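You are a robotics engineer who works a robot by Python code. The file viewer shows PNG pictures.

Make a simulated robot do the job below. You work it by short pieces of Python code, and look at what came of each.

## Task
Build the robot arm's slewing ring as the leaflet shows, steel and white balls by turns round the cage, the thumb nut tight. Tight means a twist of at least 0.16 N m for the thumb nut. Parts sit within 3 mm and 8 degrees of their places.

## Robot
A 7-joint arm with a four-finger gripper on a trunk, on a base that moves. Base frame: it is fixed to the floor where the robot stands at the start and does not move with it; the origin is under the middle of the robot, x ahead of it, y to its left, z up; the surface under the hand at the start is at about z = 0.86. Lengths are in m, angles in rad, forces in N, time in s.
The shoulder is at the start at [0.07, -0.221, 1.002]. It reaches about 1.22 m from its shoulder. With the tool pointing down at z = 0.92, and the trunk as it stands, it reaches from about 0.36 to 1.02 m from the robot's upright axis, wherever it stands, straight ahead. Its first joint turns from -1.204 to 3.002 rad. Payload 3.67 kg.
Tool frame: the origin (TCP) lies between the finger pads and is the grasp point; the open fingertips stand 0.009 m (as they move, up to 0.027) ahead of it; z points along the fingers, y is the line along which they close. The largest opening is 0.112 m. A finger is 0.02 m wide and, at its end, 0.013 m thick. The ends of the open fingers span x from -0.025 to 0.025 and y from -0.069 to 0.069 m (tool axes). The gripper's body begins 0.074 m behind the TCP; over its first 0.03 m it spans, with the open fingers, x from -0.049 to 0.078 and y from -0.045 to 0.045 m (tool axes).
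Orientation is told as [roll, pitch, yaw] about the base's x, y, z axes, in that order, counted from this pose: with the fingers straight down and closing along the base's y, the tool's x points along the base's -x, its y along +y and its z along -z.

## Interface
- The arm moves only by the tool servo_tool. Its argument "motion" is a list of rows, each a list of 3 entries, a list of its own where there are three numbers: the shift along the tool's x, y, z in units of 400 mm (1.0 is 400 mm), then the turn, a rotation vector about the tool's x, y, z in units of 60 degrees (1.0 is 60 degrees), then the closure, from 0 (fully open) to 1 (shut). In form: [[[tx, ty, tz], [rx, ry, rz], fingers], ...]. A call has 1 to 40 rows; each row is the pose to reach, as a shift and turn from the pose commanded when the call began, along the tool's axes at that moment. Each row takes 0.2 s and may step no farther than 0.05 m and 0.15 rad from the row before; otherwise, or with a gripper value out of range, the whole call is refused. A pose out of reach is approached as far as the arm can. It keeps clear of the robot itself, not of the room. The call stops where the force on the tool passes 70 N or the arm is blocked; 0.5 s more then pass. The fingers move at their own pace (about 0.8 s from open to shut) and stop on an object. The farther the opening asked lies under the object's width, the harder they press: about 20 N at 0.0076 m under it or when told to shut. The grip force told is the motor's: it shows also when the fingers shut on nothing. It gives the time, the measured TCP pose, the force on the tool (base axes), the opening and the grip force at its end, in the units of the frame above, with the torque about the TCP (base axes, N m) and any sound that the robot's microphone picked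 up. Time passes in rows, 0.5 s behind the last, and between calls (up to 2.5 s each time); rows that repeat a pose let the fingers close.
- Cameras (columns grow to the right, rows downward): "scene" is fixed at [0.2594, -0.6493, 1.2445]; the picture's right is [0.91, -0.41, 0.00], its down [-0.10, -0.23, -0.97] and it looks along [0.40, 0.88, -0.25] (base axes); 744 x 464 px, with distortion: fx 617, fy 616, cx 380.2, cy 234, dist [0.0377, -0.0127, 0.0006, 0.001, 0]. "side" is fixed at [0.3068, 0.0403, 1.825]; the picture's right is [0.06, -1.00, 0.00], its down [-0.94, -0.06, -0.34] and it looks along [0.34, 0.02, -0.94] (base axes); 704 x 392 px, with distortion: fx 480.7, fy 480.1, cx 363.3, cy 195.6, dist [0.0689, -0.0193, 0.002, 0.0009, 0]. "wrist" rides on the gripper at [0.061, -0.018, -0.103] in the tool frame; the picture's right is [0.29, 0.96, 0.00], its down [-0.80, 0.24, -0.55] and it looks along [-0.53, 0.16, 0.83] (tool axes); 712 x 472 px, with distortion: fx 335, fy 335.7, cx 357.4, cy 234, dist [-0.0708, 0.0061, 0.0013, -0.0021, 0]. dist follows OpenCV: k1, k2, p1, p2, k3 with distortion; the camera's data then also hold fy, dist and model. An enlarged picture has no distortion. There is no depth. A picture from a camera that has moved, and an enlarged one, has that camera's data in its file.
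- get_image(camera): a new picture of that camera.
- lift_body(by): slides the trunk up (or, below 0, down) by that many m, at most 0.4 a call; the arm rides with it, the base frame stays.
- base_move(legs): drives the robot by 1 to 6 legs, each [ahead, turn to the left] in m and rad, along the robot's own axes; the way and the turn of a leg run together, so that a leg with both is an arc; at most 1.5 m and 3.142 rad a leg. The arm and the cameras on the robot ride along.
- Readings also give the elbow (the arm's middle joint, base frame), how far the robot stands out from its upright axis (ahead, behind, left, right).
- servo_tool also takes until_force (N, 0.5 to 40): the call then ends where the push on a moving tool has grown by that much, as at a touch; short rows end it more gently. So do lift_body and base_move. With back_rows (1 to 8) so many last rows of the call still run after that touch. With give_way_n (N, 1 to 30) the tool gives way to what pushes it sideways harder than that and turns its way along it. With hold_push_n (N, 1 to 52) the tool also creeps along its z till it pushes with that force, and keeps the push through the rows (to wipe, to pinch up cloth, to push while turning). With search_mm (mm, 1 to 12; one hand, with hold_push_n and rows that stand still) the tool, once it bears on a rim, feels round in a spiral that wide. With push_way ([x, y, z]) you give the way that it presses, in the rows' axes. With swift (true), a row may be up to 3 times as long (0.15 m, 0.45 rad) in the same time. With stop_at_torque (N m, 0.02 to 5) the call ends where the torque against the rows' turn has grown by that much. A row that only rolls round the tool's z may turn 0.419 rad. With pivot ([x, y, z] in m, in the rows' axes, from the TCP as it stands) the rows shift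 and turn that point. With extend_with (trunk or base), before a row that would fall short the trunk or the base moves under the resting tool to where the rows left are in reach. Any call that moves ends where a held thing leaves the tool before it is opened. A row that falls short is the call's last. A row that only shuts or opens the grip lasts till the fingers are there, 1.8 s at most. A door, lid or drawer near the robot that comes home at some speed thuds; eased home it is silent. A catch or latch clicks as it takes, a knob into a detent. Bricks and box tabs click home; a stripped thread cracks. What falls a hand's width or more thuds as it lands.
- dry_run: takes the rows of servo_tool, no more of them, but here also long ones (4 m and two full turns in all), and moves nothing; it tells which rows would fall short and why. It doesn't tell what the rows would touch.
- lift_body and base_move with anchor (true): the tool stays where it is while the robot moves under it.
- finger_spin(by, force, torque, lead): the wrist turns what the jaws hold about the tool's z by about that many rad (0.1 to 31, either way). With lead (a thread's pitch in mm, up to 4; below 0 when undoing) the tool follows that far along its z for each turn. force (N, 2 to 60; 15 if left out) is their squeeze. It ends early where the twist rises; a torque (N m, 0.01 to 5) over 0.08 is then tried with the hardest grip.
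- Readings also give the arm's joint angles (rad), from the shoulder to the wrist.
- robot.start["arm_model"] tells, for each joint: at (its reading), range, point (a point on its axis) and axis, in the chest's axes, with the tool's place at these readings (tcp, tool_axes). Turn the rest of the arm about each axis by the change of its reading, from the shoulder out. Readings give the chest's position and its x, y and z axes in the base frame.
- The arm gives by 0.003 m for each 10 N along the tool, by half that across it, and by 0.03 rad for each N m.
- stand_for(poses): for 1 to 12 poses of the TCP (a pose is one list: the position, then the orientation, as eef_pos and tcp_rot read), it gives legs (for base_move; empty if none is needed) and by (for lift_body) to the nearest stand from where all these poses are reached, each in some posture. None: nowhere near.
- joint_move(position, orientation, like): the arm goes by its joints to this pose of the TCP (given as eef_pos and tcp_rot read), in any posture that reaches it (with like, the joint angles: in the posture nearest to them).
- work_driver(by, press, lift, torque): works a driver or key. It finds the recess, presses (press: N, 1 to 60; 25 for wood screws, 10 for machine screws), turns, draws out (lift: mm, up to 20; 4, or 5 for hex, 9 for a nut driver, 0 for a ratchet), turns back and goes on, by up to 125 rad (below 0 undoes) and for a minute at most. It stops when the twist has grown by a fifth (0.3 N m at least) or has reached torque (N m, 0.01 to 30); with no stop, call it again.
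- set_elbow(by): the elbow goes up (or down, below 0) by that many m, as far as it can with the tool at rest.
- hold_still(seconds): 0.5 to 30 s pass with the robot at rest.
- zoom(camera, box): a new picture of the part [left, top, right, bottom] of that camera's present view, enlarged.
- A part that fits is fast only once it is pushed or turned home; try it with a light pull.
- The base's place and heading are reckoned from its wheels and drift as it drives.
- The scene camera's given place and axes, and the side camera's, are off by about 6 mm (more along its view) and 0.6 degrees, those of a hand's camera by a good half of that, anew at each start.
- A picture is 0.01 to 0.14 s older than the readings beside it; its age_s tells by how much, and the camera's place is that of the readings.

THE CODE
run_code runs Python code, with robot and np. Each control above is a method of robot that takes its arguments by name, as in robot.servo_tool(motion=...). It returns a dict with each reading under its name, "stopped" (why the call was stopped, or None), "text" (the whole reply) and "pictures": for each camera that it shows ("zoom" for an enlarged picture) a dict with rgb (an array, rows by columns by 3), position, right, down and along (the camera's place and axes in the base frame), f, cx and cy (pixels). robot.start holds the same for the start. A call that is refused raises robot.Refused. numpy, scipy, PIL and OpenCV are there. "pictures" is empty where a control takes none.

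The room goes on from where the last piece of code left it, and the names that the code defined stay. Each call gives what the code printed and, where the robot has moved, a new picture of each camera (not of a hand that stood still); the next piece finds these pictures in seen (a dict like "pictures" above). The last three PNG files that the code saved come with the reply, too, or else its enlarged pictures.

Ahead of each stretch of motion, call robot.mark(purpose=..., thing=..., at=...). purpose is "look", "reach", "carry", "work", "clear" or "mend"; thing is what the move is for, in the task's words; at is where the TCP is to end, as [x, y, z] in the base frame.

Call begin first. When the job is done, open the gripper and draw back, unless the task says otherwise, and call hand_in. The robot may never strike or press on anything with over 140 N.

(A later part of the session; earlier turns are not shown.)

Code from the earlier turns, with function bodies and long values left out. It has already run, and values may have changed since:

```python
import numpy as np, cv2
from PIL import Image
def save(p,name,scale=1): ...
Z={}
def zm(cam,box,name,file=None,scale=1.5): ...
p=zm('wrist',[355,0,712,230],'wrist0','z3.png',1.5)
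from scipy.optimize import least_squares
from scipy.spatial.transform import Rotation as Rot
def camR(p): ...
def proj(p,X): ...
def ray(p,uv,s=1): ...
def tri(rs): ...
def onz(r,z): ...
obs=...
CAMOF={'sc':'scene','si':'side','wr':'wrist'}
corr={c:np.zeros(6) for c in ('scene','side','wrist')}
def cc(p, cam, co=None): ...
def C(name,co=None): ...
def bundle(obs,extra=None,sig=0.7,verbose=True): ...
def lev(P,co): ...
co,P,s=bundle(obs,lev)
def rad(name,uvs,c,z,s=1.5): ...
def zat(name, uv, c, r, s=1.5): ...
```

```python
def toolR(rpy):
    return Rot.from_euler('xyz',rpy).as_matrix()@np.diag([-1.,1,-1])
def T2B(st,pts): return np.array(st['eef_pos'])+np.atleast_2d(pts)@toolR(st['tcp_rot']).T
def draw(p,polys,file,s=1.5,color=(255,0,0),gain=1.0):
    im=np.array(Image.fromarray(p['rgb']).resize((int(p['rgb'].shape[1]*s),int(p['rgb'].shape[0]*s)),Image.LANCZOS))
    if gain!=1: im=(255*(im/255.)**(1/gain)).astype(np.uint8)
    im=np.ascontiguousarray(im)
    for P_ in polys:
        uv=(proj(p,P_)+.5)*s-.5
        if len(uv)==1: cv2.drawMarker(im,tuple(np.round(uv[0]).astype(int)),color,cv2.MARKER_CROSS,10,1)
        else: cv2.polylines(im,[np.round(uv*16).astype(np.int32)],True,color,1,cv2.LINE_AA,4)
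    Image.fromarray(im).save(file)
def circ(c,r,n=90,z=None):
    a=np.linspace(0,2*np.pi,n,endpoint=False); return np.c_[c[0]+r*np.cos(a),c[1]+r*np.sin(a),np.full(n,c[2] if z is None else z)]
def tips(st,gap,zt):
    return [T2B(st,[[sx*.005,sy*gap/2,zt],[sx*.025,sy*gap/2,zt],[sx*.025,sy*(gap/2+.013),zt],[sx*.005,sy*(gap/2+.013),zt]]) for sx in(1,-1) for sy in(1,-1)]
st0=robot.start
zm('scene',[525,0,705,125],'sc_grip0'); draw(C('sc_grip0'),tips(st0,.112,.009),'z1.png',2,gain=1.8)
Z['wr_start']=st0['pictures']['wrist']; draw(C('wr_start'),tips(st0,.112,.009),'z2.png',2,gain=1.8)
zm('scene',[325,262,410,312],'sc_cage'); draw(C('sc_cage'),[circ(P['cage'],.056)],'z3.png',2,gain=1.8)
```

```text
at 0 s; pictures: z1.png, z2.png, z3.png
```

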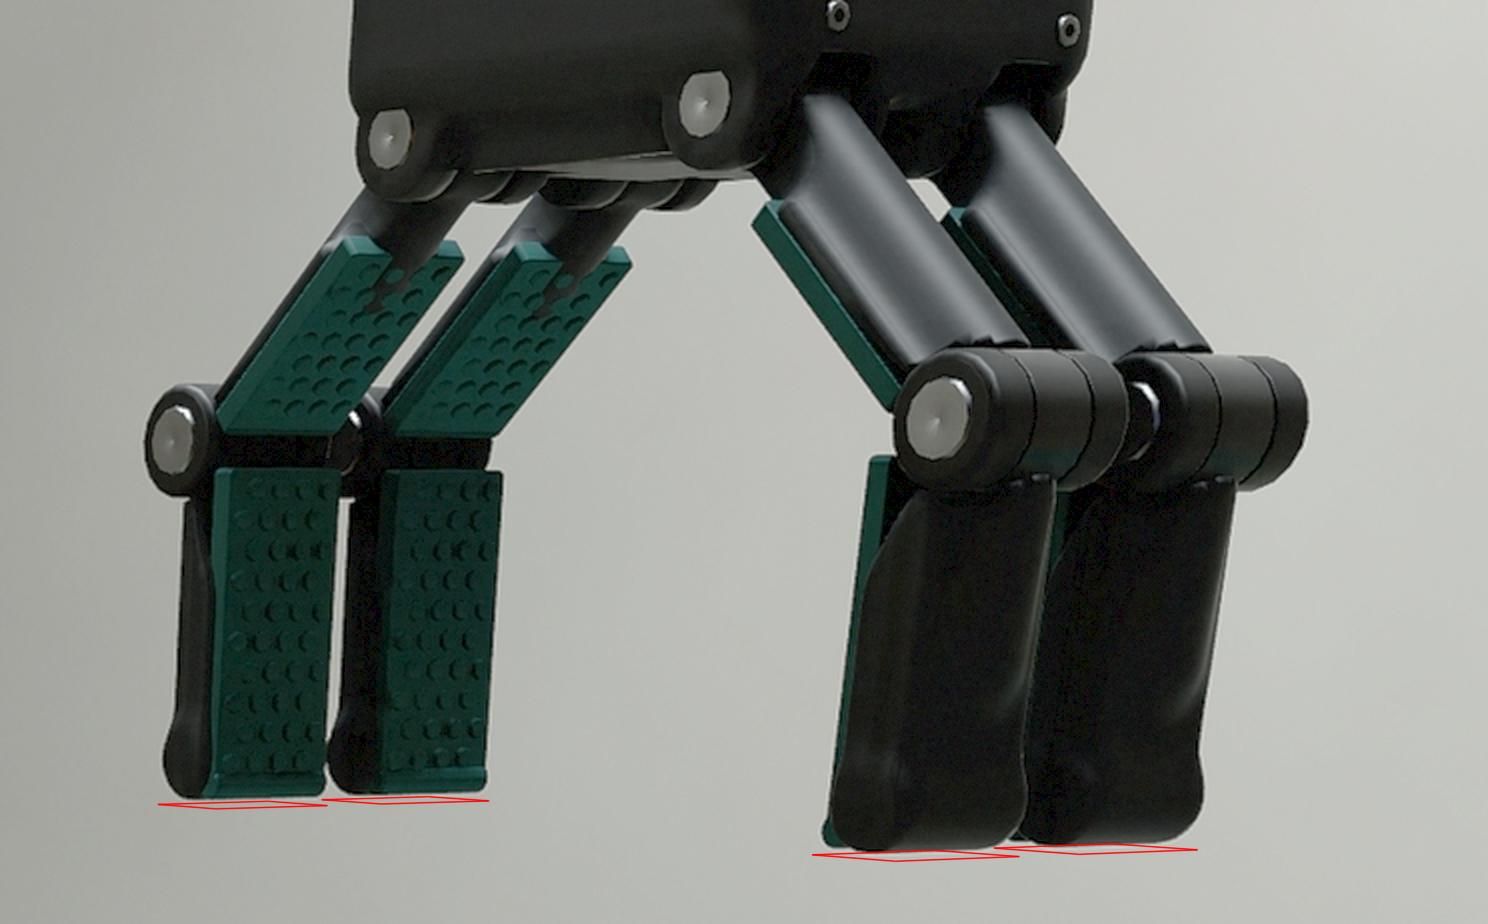

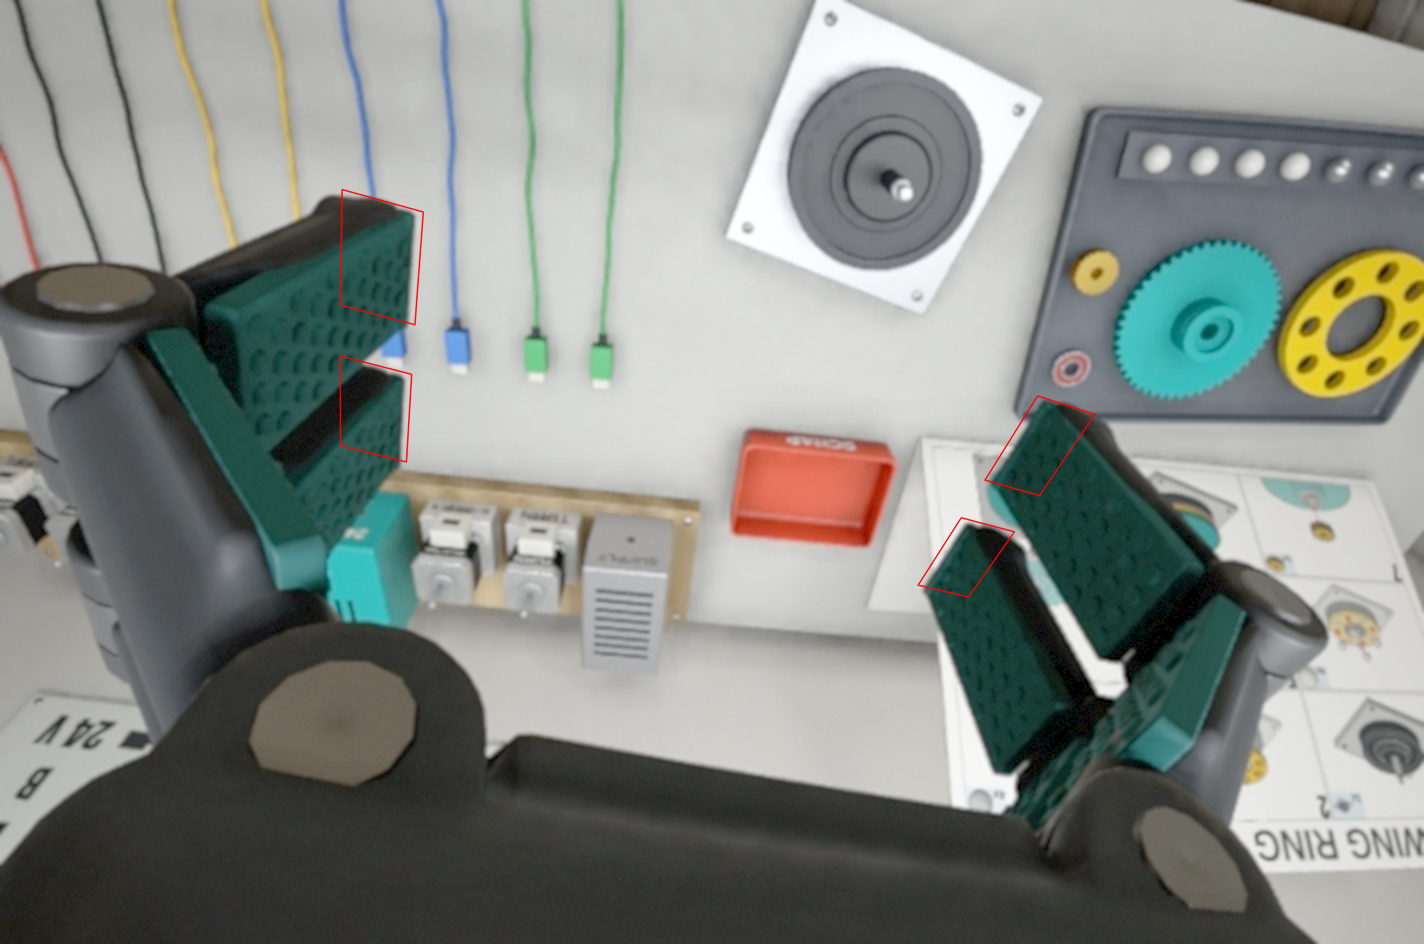

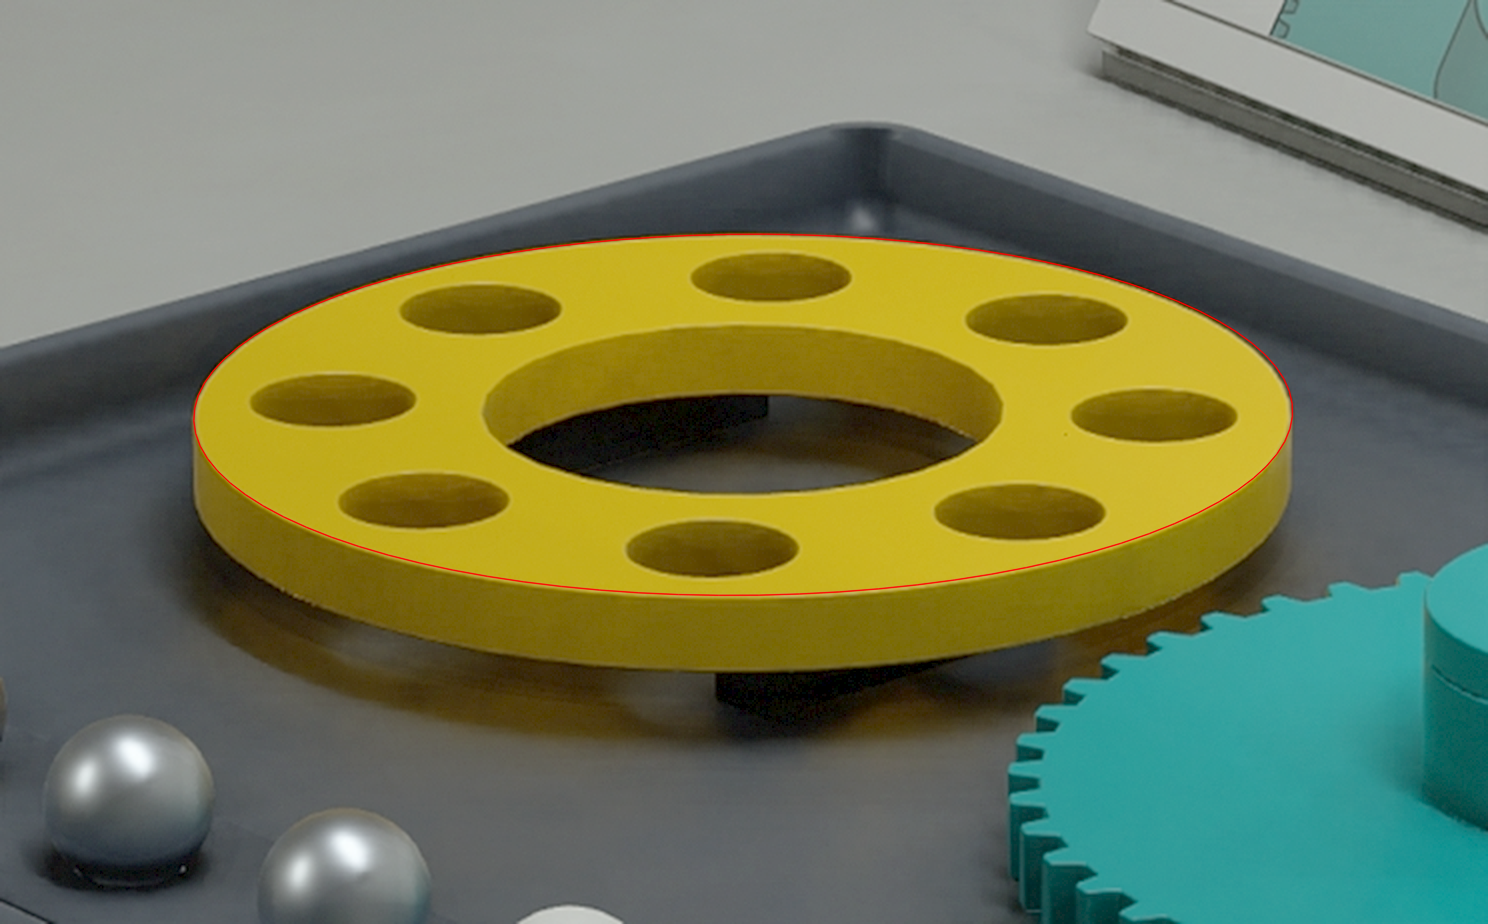

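```python
zm('side',[290,0,370,45],'side_l3','z1.png',2)
zm('side',[170,50,250,95],'side_l4','z2.png',2)
zm('side',[245,75,375,125],'side_l8','z3.png',2)
```

```text
at 0 s; pictures: z1.png, z2.png, z3.png
```

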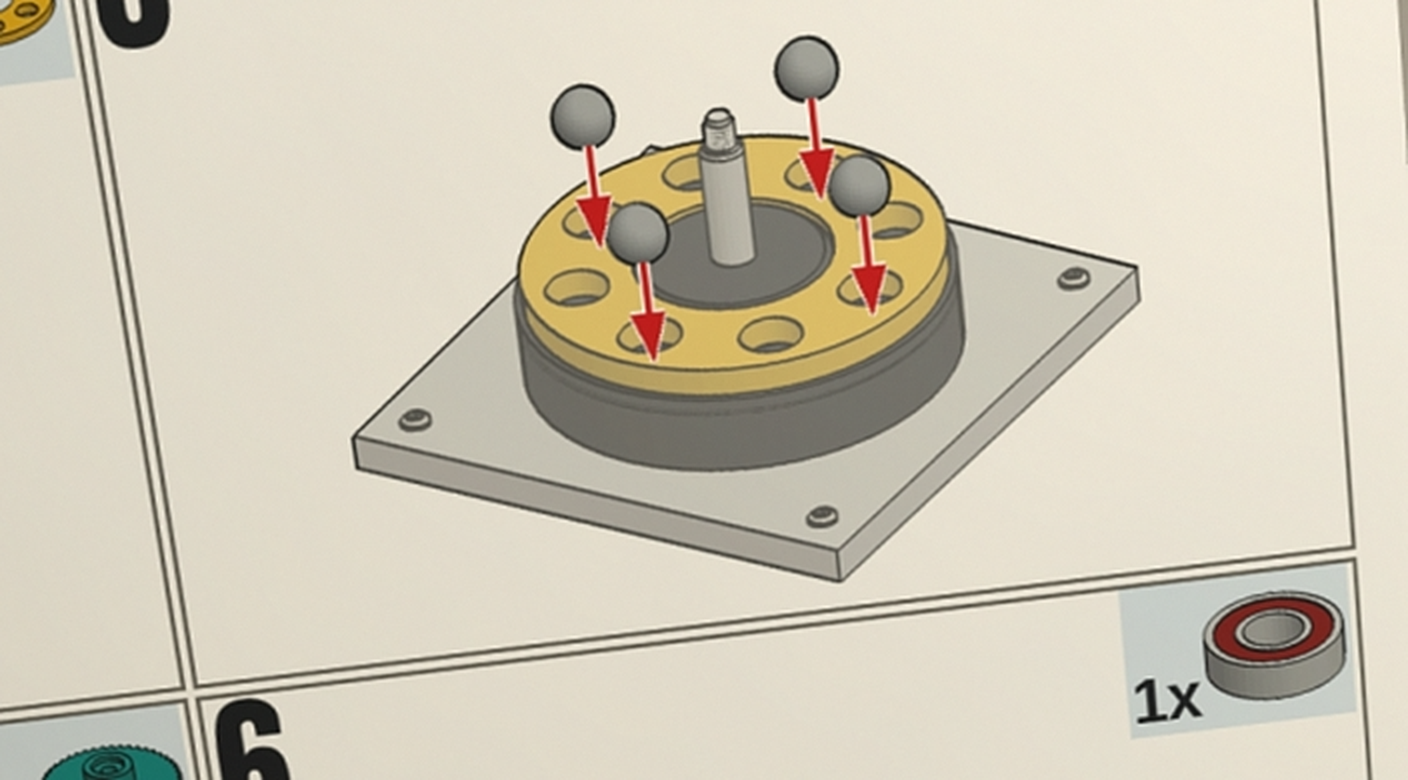

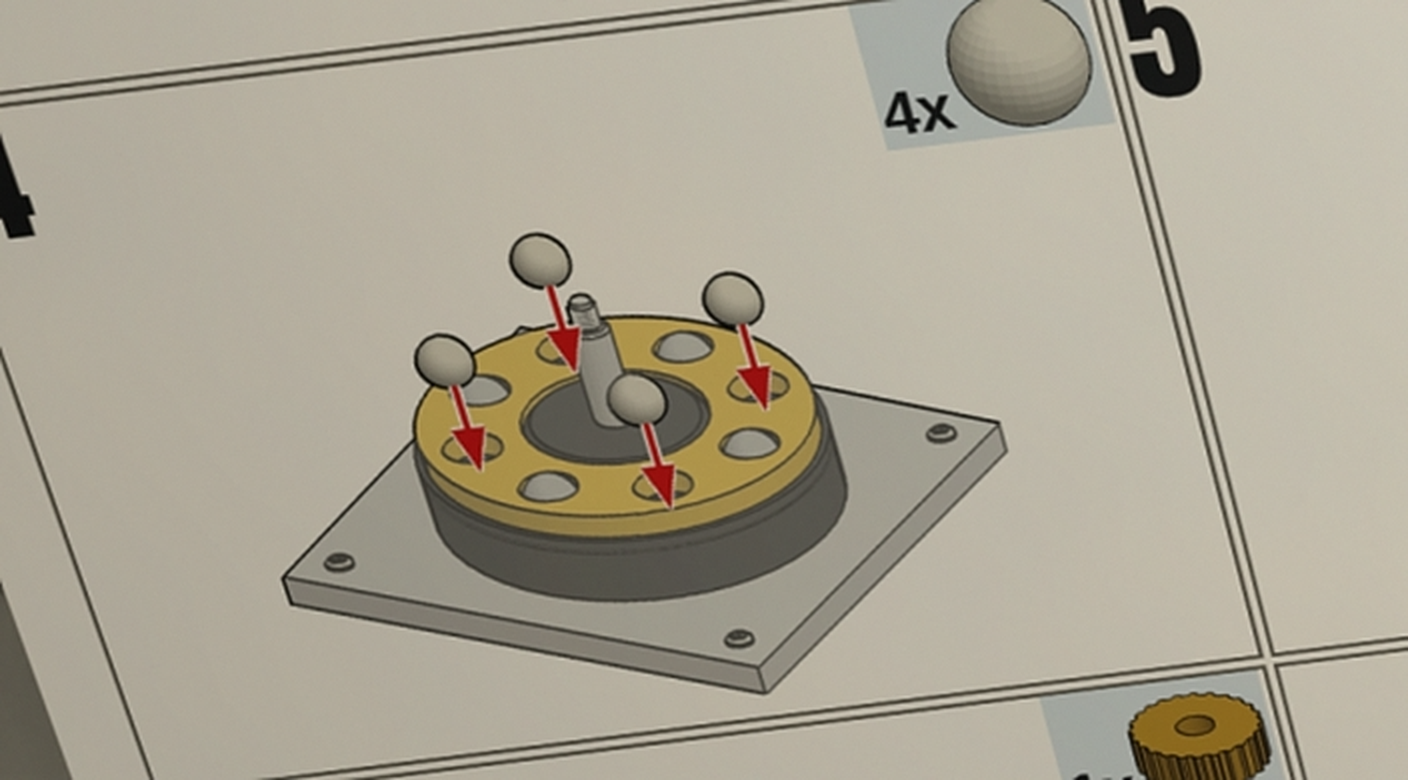

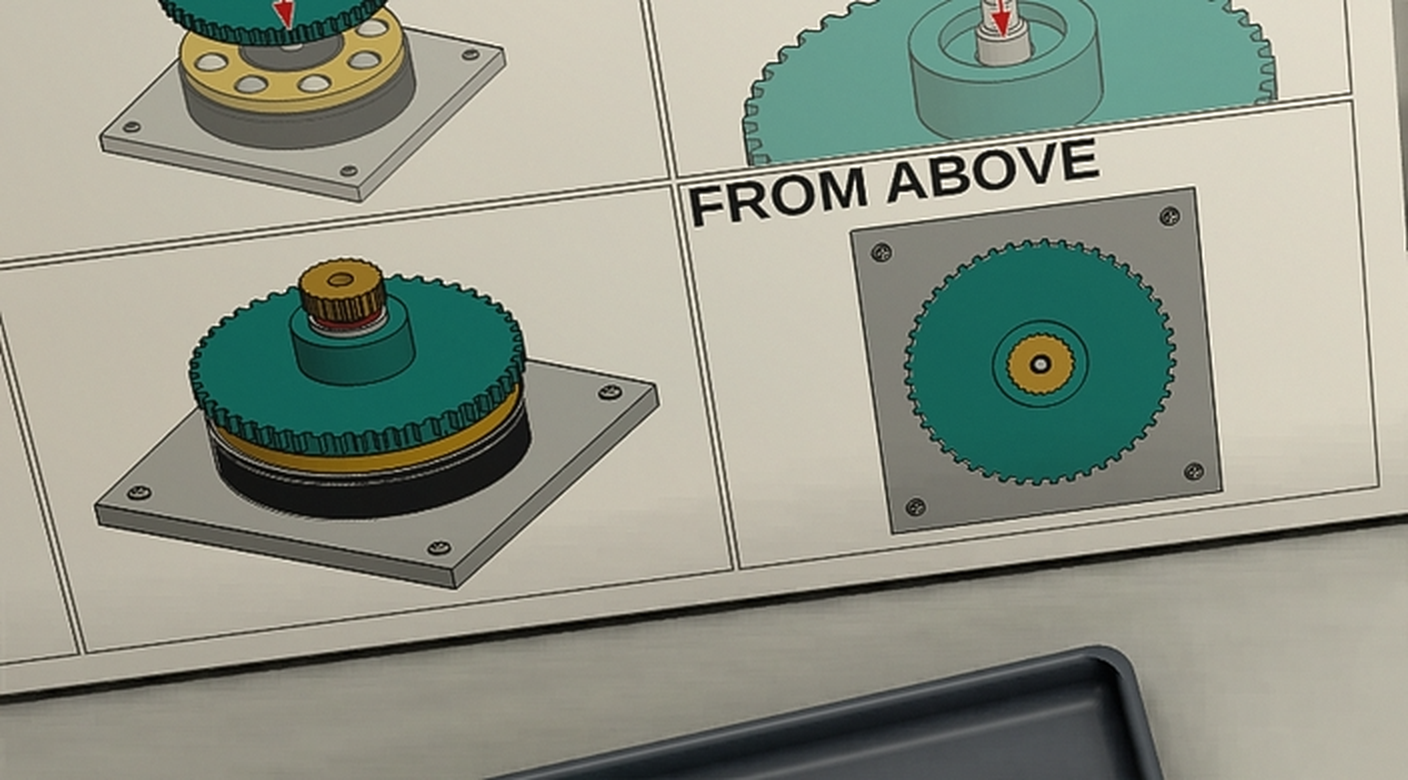

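```python
cB=(P['s1']+P['s3'])/2; print('plate centre',cB,'pin',P['pin'], 'yaw',np.degrees(np.arctan2(*(P['s3']-P['s2'])[[1,0]])),np.degrees(np.arctan2(*(P['s1']-P['s2'])[[1,0]]))-90)
ax=P['pin'].copy()
def prof(name,uvl,uvr,s=1.5,c=None):
    # ends of an ellipse's long axis -> r and z on the axis c
    c=ax if c is None else c; out=[]
    for uv in(uvl,uvr):
        o,d=ray(C(name),uv,s); t=((c-o)[:2]@d[:2])/(d[:2]@d[:2]); X=o+t*d; out.append((np.linalg.norm((X-c)[:2])*1000,X[2]))
    return np.array(out)
for nm,a,b in [('rim',(253,278),(815,322)),('groove out',(291,278),(779,318)),('step',(370,280),(694,305)),('hub top',(413,247),(654,265)),('hub side',(407,262),(659,280)),('shoulder',(511,113),(569,116)),('thread',(523,85),(563,87))]:
    print(nm,prof('sc_base',a,b).ravel())
for nm,uv,r in [('rim top',(533,421),.058),('rim bot',(533,519),.058),('step',(530,362),.0335),('hub top',(530,303),.0245),('pin bot',(533,262),.006),('shoulder',(540,123),.006)]:
    print(nm,zat('sc_base',uv,ax,r))
print('cage top/bot',zat('sc_cage',(740,597),P['cage'],.056,2),zat('sc_cage',(740,671),P['cage'],.056,2))
print('gear: hub top, line, hub bot, disc top, disc bot',[zat('sc_gear',uv,P['gear'],r) for uv,r in[((399,191),.021),((399,209),.021),((399,266),.021),((399,341),.06),((399,374),.06)]])
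print('nut',[zat('sc_gear',uv,P['nut'],r) for uv,r in[((596,413),.015),((596,461),.015)]])
print('brg',[zat('sc_gear',uv,P['brg'],r) for uv,r in[((815,338),.014),((815,372),.014)]])
# tray corners (top of rim), ball strip corner, leaflet corners
for nm,o in {'trayNR':[('sc_gear',(325,593),1.5),('side_all',(436,262),1)],'trayFR':[('sc_gear',(1057,284),1.5),('side_all',(379,40),1)],'trayNL':[('sc_balls',(70,277),1.5),('side_all',(63,348),1)],'trayFL':[('sc_balls',(735,95),1.5),('side_all',(26,117),1)],'strip':[('sc_gear',(371,516),1.5),('side_base',(90,538),2)]}.items():
    print(nm,tri([ray(C(n),uv,s) for n,uv,s in o]))
Z['sc_start']=st0['pictures']['scene'];Z['si_start']=st0['pictures']['side']
print('leaf BL',tri([ray(C('sc_start'),(388,262)),ray(C('si_start'),(188,135))]),'BR',tri([ray(C('sc_start'),(553,328)),ray(C('si_start'),(375,112))]))
# linkage pivots in tool frame
def B2T(st,X): return (np.atleast_2d(X)-np.array(st['eef_pos']))@toolR(st['tcp_rot'])
for nm,a,b in [('prox -y',(704,102),(333,722)),('prox +y',(390,139),(1193,858)),('dist -y',(939,418),(95,289)),('dist +y',(173,440),(1275,598))]:
    X,e=tri([ray(C('sc_grip0'),a,2),ray(C('wr_start'),b,2)]); print(nm,B2T(st0,X)*1000,e)
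hs=[onz(ray(C('side_cage'),uv,1.5),P['cage'][2]) for uv in [(271,184),(386,200),(449,287),(422,397),(321,464),(203,447),(141,357),(170,249)]]
cc0=np.mean(hs,0);print(cc0,[round(np.degrees(np.arctan2(*(h-cc0)[[1,0]]))%45,1) for h in hs])
```

```text
plate centre [ 0.6915 -0.0733  0.8751] pin [ 0.6917 -0.0733  0.9453] yaw -3.6944258021173964 -3.7480898758406056
rim [57.8835  0.8938 57.8493  0.896 ]
groove out [49.8856  0.894  50.6758  0.8956]
step [33.3083  0.8944 33.5227  0.8957]
hub top [24.654   0.9026 24.9399  0.9036]
hub side [25.7589  0.899  26.1427  0.9003]
shoulder [5.8526 0.9345 5.9514 0.9349]
thread [3.7144 0.9409 4.4072 0.9412]
rim top 0.8951275332614856
rim bot 0.8739530718543603
step 0.8952565272138546
hub top 0.9038178307248996
pin bot 0.9041450812489071
shoulder 0.9353685510116647
cage top/bot 0.8819446373559203 0.8743198155426186
gear: hub top, line, hub bot, disc top, disc bot [np.float64(0.8944040374751636), np.float64(0.8904155260700252), np.float64(0.8777317441943349), np.float64(0.876922432950132), np.float64(0.8697905602358109)]
nut [np.float64(0.8808965861814545), np.float64(0.8709728388174417)]
brg [np.float64(0.8738330870659734), np.float64(0.8664310567178835)]
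trayNR (array([0.6162, 0.0401, 0.8763]), [np.float64(0.0008864006444776923), np.float64(0.0008864006444773831)])
trayFR (array([0.8186, 0.1016, 0.8794]), [np.float64(2.1367037304607422e-05), np.float64(2.13670373048205e-05)])
trayNL (array([0.5248, 0.3387, 0.8776]), [np.float64(0.00010690022428176494), np.float64(0.00010690022428150763)])
trayFL (array([0.7271, 0.4035, 0.8773]), [np.float64(1.2776726904531612e-06), np.float64(1.2776726904897224e-06)])
strip (array([0.6461, 0.0771, 0.8705]), [np.float64(4.638149504136387e-05), np.float64(4.6381495041275546e-05)])
leaf BL (array([0.7798, 0.4534, 0.8686]), [np.float64(0.0007720003170683759), np.float64(0.000772000317068463)]) BR (array([0.8648, 0.0445, 0.8655]), [np.float64(0.0019844610519975043), np.float64(0.001984461051997114)])
prox -y [[ 26.2268 -28.6407 -79.518 ]] [np.float64(6.916012914293423e-05), np.float64(6.916012914290826e-05)]
prox +y [[ 26.6549  27.4241 -79.528 ]] [np.float64(0.00028086322180608577), np.float64(0.00028086322180614963)]
dist -y [[ 25.8827 -69.6096 -41.4554]] [np.float64(0.0001863665255443039), np.float64(0.00018636652554421084)]
dist +y [[ 26.3468  68.7499 -41.9514]] [np.float64(8.167978661943121e-06), np.float64(8.167978661748075e-06)]
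[0.6719 0.3097 0.8822] [np.float64(17.2), np.float64(17.1), np.float64(17.3), np.float64(17.1), np.float64(17.4), np.float64(17.1), np.float64(17.2), np.float64(17.5)]
at 0 s; pictures: none, as the robot has not moved
```

```python
cur=robot.start
def tipz(gap): return 0.0087+np.sqrt(.056**2-(gap/2+.0132-.028)**2)-.0379
def Ryaw(yaw): return toolR([0,0,yaw])
def rows_from(poses,st=None):
    st=cur if st is None else st
    p0=np.array(st['eef_pos']);R0=toolR(st['tcp_rot']); rows=[]
    for p,R,c in poses:
        rows.append([list(map(float,R0.T@(p-p0)/0.4)),list(map(float,Rot.from_matrix(R0.T@R).as_rotvec()/np.radians(60))),float(np.clip(c,0,1))])
    return rows
def rounded(pts,rads):
    out=[pts[0]]
    for i in range(1,len(pts)-1):
        a,b,c=pts[i-1],pts[i],pts[i+1]; la=np.linalg.norm(a-b);lc=np.linalg.norm(c-b)
        ra=min(rads,la*(1 if i==1 else .5)); rc=min(rads,lc*(1 if i==len(pts)-2 else .5))
        A=b+(a-b)/la*ra;Cc=b+(c-b)/lc*rc
        for t in np.linspace(0,1,20): out.append((1-t)**2*A+2*t*(1-t)*b+t*t*Cc)
    out.append(pts[-1]); out=np.array(out)
    s=np.r_[0,np.cumsum(np.linalg.norm(np.diff(out,axis=0),axis=1))]
    return out,s
def sstep(t): t=np.clip(t,0,1); return t*t*(3-2*t)
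def plan(wps,yaw,c0,c1=None,vmax=.042,rad_=.04,yspan=(0,1),cspan=(0,1),nmin=2,st=None,R1=None):
    # flowing path from the measured pose through wps; turn and fingers on the way
    st=cur if st is None else st
    c1=c0 if c1 is None else c1
    pts=[np.array(st['eef_pos'])]+[np.array(w,float) for w in wps]
    cv,s=rounded(pts,rad_); R0=toolR(st['tcp_rot']); R1=Ryaw(yaw) if R1 is None else R1
    rv=Rot.from_matrix(R0.T@R1).as_rotvec()
    for n in range(nmin,41):
        t=np.arange(1,n+1)/n; u=0.35*t+0.65*sstep(t); u=np.where(True,u,u)
        u=1-(1-u)**1.15
        ps=np.c_[[np.interp(u*s[-1],s,cv[:,k]) for k in range(3)]].T
        ty=np.clip((t-yspan[0])/(yspan[1]-yspan[0]),0,1); fy=.5*ty+.5*sstep(ty)
        dp=np.linalg.norm(np.diff(np.r_[[pts[0]],ps],axis=0),axis=1).max(); dr=np.diff(np.r_[0,fy]).max()*np.linalg.norm(rv)
        if dp<=vmax and dr<=.142: break
    else: raise Exception('too long')
    fc=np.clip((t-cspan[0])/(cspan[1]-cspan[0]),0,1)
    return [(p,R0@Rot.from_rotvec(rv*f).as_matrix(),c0+(c1-c0)*g) for p,f,g in zip(ps,fy,fc)]
def brief(r):
    print({k:r.get(k) for k in('stopped','time','eef_pos','tcp_rot','wrist_force','ft_torque','finger_gap','gripper_force','joint angles')})
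    known=('time','eef_pos','tcp_rot','wrist_force','ft_torque','finger_gap','gripper_force','joint angles','elbow','trunk travel','robot x','stands out','chest')
    for l in r['text'].split('\n'):
        if not l.startswith(known): print('  >',l)
def run(poses,**kw):
    global cur
    r=robot.servo_tool(motion=rows_from(poses),**kw); cur=r; brief(r); return r
yawT=np.radians(-72.8)
cage=np.array([0.6719,0.3097,0.8821])
xt=Ryaw(yawT)[:,0]
gC=cage-0.041*xt; gC[2]=0.8755+tipz(.1073); print(gC,[tipz(g) for g in(.112,.107,.042,.028,.0125,0)])
hov=gC+[0,0,.045]
ps=plan([hov+[0,0,.07],hov],yawT,0,rad_=.07,yspan=(0,.9)); print(len(ps))
print(robot.dry_run(motion=rows_from(ps))['text'])
```

```text
[0.684  0.2705 0.8866] [np.float64(0.008728353510269855), np.float64(0.011276042296647533), np.float64(0.026455727468069276), np.float64(0.02679428542271077), np.float64(0.026143450380329558), np.float64(0.024808888157413486)]
19
every row is in reach
at 0 s; pictures: scene, wrist, side
```

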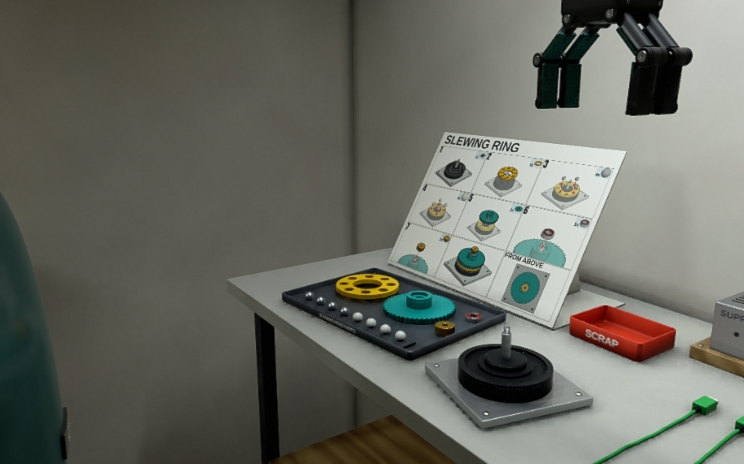

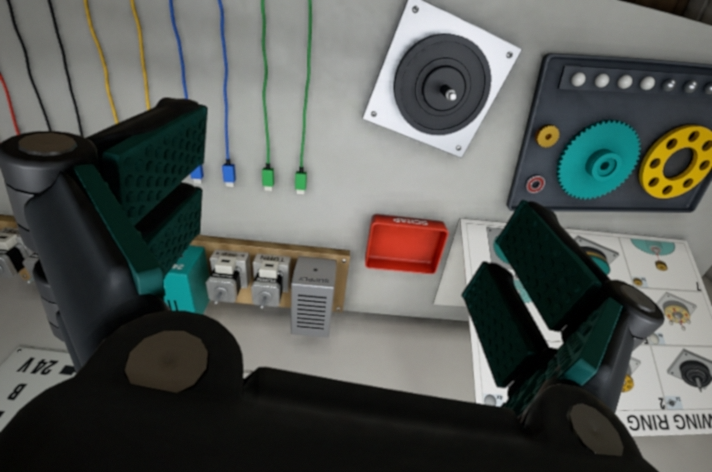

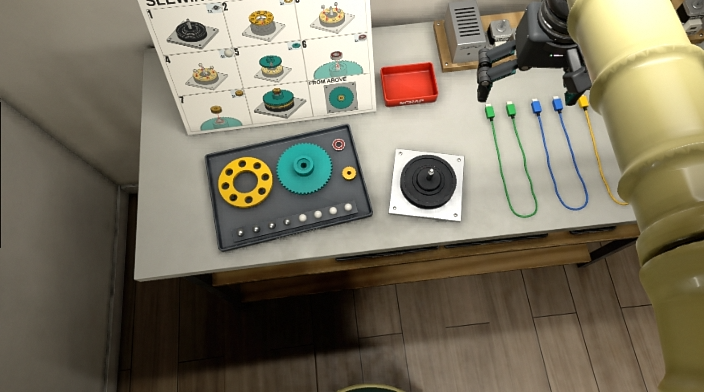

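```python
zm('side',[228,195,365,245],'side_balls'); zm('side',[300,130,370,190],'side_small')
robot.mark(purpose='reach',thing='cage',at=list(map(float,gC)))
r=run(ps)
ST={}
def grab(name,cam='wrist',box=None,file=None,scale=1.5):
    if box is None: p=robot.get_image(camera=cam)['pictures'][cam]; Z[name]=p
    else: p=zm(cam,box,name)
    ST[name]=cur
    if file: save(p,file,scale)
    return p
grab('wr1'); 
draw(C('wr1'),[circ(cage,.056),circ(cage,.0265)]+[circ(cage+.042*np.array([np.cos(a),np.sin(a),0]),.0085) for a in np.radians(17.2+45*np.arange(8))]+[P[k][None] for k in P],'z1.png',2)
grab('sc1','scene',[300,190,470,320]); draw(C('sc1'),tips(cur,.112,tipz(.112))+[circ(cage,.056)],'z2.png',2,gain=1.6)
```

```text
{'stopped': None, 'time': 4.3, 'eef_pos': [0.6829, 0.2711, 0.932], 'tcp_rot': [-0.001, 0.0, -1.271], 'wrist_force': [0.3, 1.0, 0.5], 'ft_torque': [-0.04, 0.04, 0.02], 'finger_gap': 0.112, 'gripper_force': 0.0, 'joint angles': [2.449, -0.264, 0.738, 1.442, -0.33, -1.038, 2.175]}
  > joints allow a turn about the tool's z of: [0.0, -5.585]
at 4 s; pictures: scene, wrist, side, z1.png, z2.png
```

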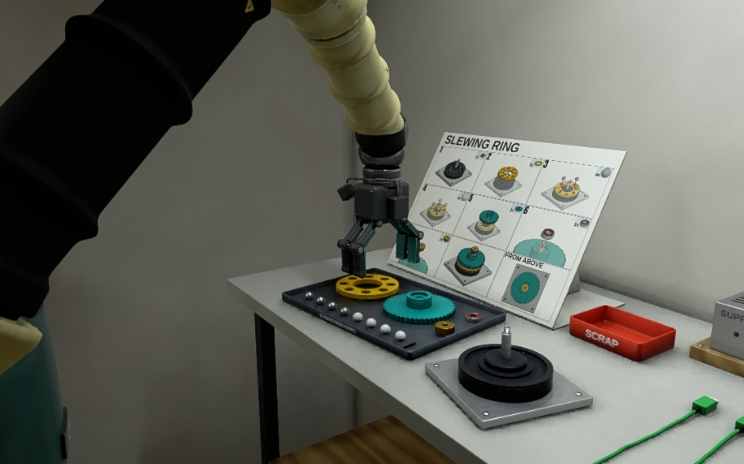

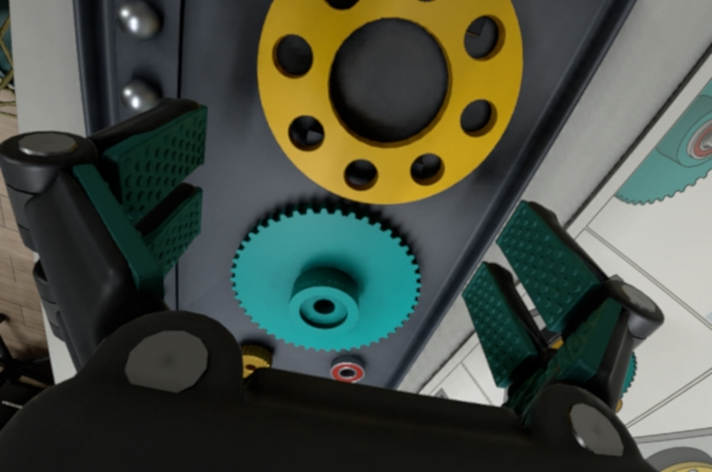

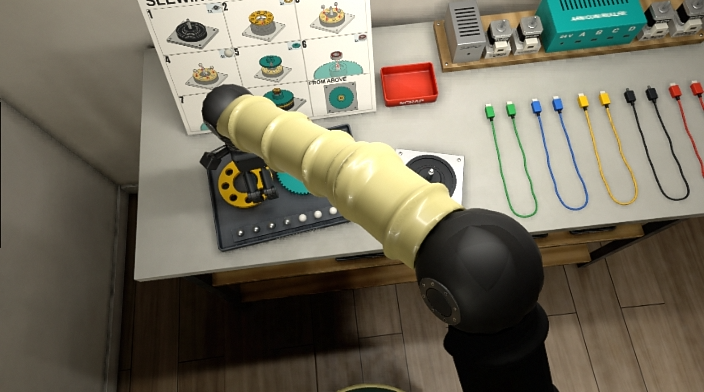

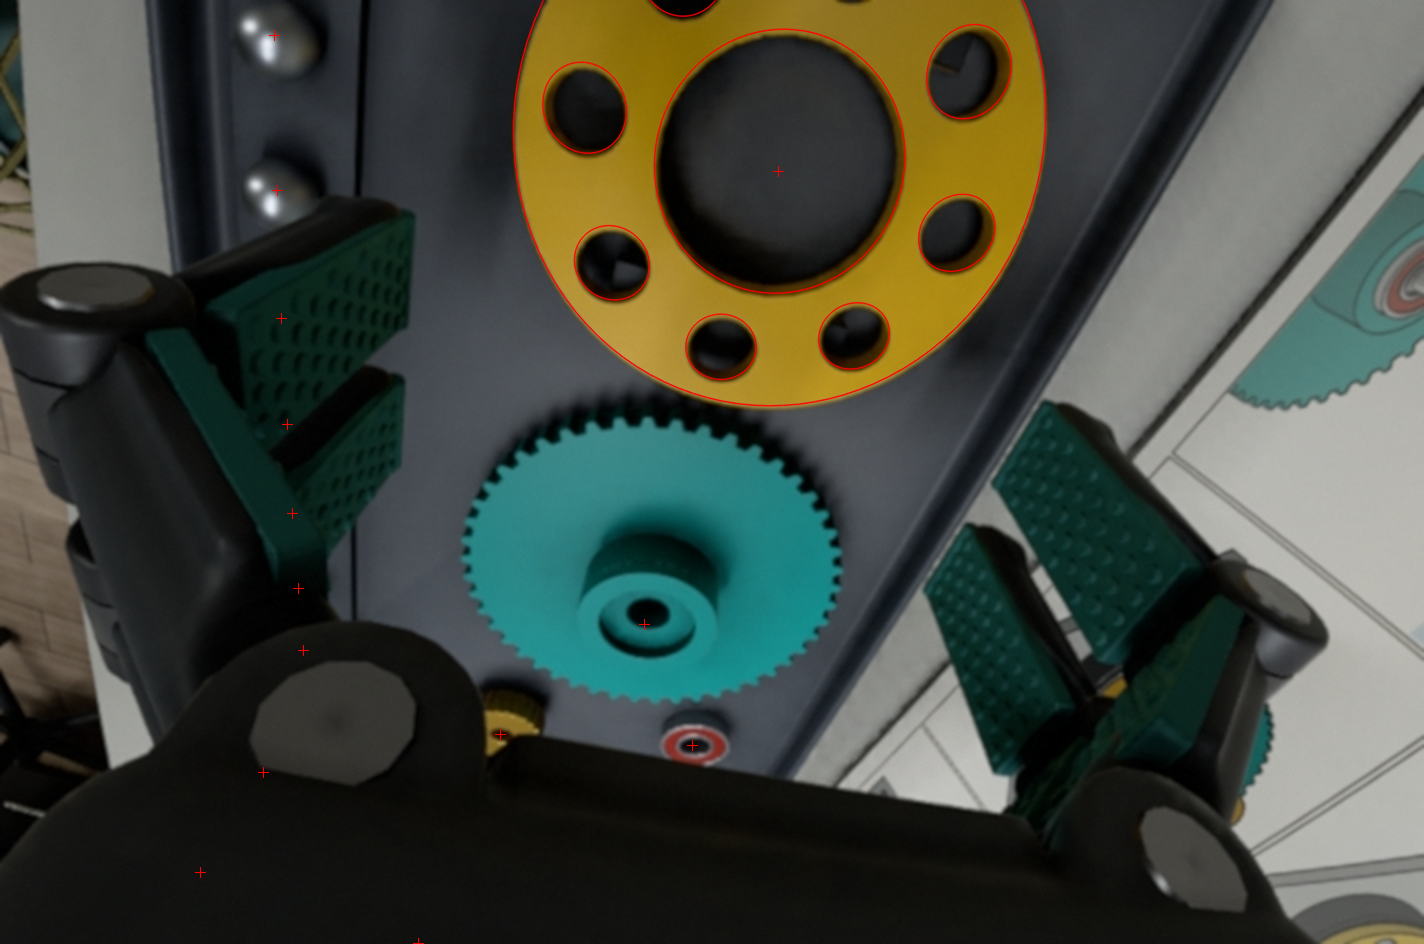

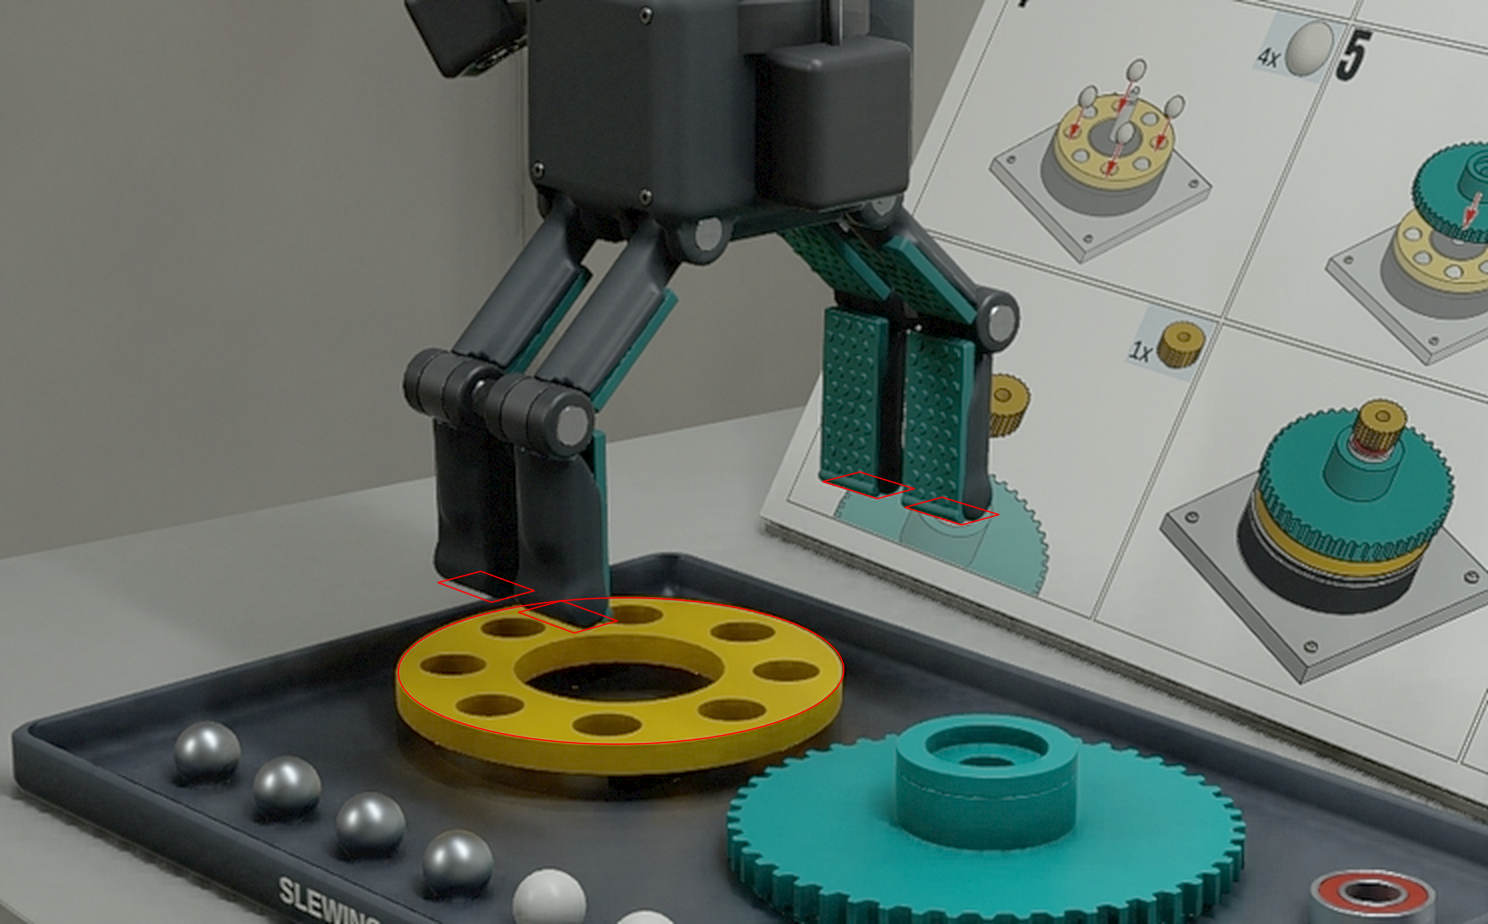

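```python
cage=cage-0.0005*xt
gC=cage-0.041*xt; gC[2]=0.8724+tipz(.1073)
robot.mark(purpose='reach',thing='cage',at=list(map(float,gC)))
r=run(plan([gC],yawT,0,vmax=.012),until_force=8)
if r['stopped'] is None and np.linalg.norm(np.array(r['eef_pos'])-gC)<.002:
    grab('wr2'); grab('sc2a','scene',[320,240,440,320])
    p=np.array(cur['eef_pos']);R=toolR(cur['tcp_rot'])
    r=run([(p,R,.08),(p,R,.15),(p,R,.15)])
grab('sc2','scene',[320,240,440,320]); draw(C('sc2'),[circ(cage,.056)],'z2.png',2,gain=1.6)
```

```text
{'stopped': None, 'time': 6.7, 'eef_pos': [0.685, 0.2716, 0.8833], 'tcp_rot': [-0.001, 0.0, -1.271], 'wrist_force': [0.0, 0.4, -0.1], 'ft_torque': [-0.01, -0.01, -0.03], 'finger_gap': 0.112, 'gripper_force': 0.1, 'joint angles': [2.374, -0.255, 0.754, 1.461, -0.422, -0.988, 2.234]}
  > joints allow a turn about the tool's z of: [0.175, -5.585]
{'stopped': None, 'time': 7.6, 'eef_pos': [0.6851, 0.2717, 0.8835], 'tcp_rot': [0.001, 0.0, -1.271], 'wrist_force': [-0.2, 0.1, 1.3], 'ft_torque': [0.02, -0.04, 0.0], 'finger_gap': 0.1057, 'gripper_force': 18.6, 'joint angles': [2.374, -0.255, 0.754, 1.461, -0.422, -0.986, 2.234]}
  > mean force: [-0.13, -0.12, 0.97]
  > joints allow a turn about the tool's z of: [0.175, -5.585]
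at 8 s; pictures: scene, wrist, side, z2.png
```

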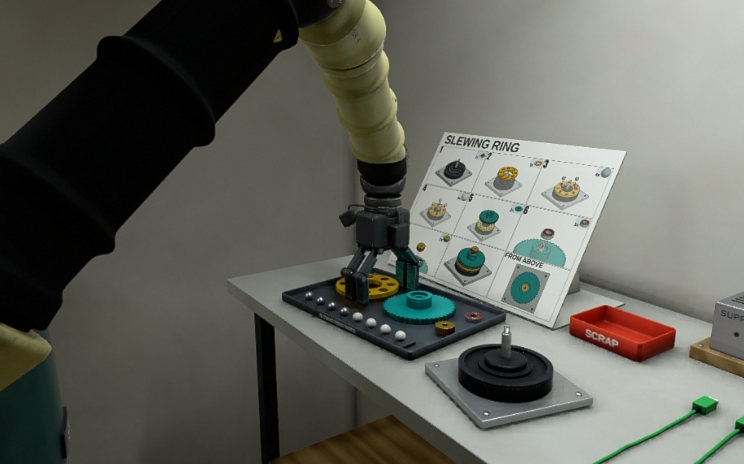

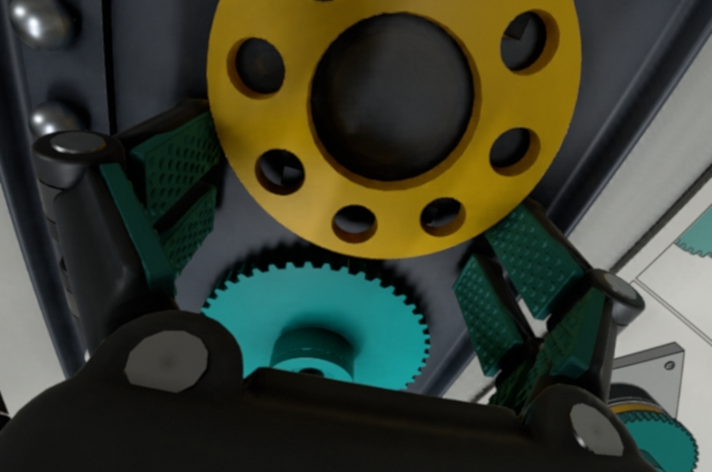

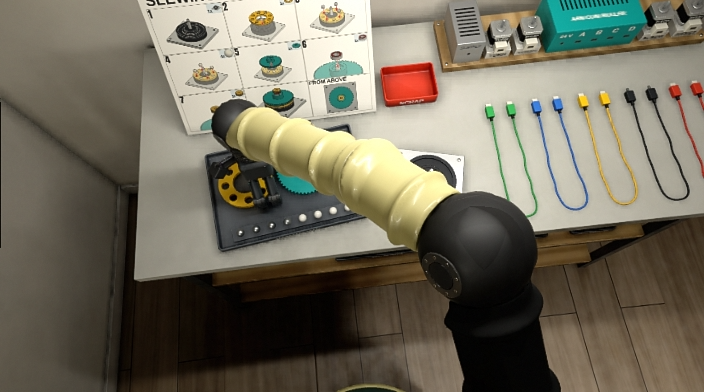

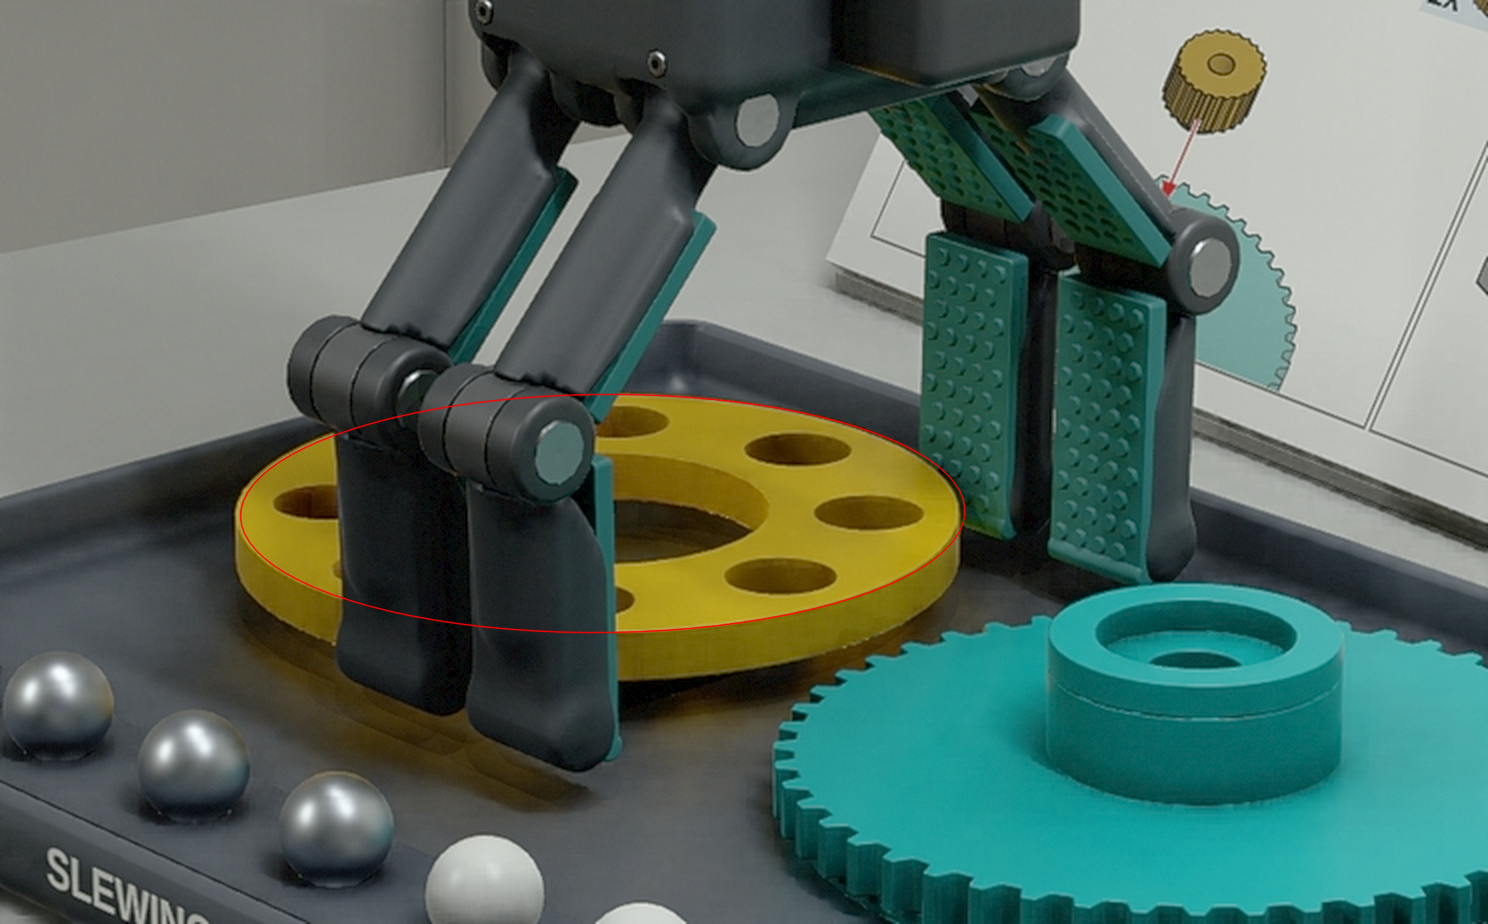

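```python
grab('wr3')
yawC=np.radians(-48.7); xc=Ryaw(yawC)[:,0]
ax=np.array([0.6916,-0.0733,0.9453])
pC=ax-0.0415*xc; pC[2]=0.8952+.0005+tipz(.1057)
robot.mark(purpose='carry',thing='cage',at=list(map(float,pC)))
p=np.array(cur['eef_pos'])
r=run(plan([p+[0,0,.035]],yawT,.15,vmax=.014))
grab('wr4'); grab('sc3','scene',[320,225,440,305],'z2.png',1.5)
d=np.abs(Z['wr3']['rgb'].astype(int)-Z['wr4']['rgb'].astype(int)).astype(np.uint8)
save(np.dstack([Z['wr3']['rgb'][...,0],Z['wr4']['rgb'][...,0],Z['wr4']['rgb'][...,0]]),'z1.png',1.5)
```

```text
{'stopped': None, 'time': 8.7, 'eef_pos': [0.6857, 0.2709, 0.9183], 'tcp_rot': [-0.001, 0.0, -1.271], 'wrist_force': [0.6, -0.3, 0.4], 'ft_torque': [-0.01, 0.01, -0.04], 'finger_gap': 0.1057, 'gripper_force': 18.4, 'joint angles': [2.409, -0.244, 0.768, 1.443, -0.398, -1.035, 2.218]}
  > joints allow a turn about the tool's z of: [0.175, -5.585]
at 9 s; pictures: scene, wrist, side, z2.png, z1.png
```

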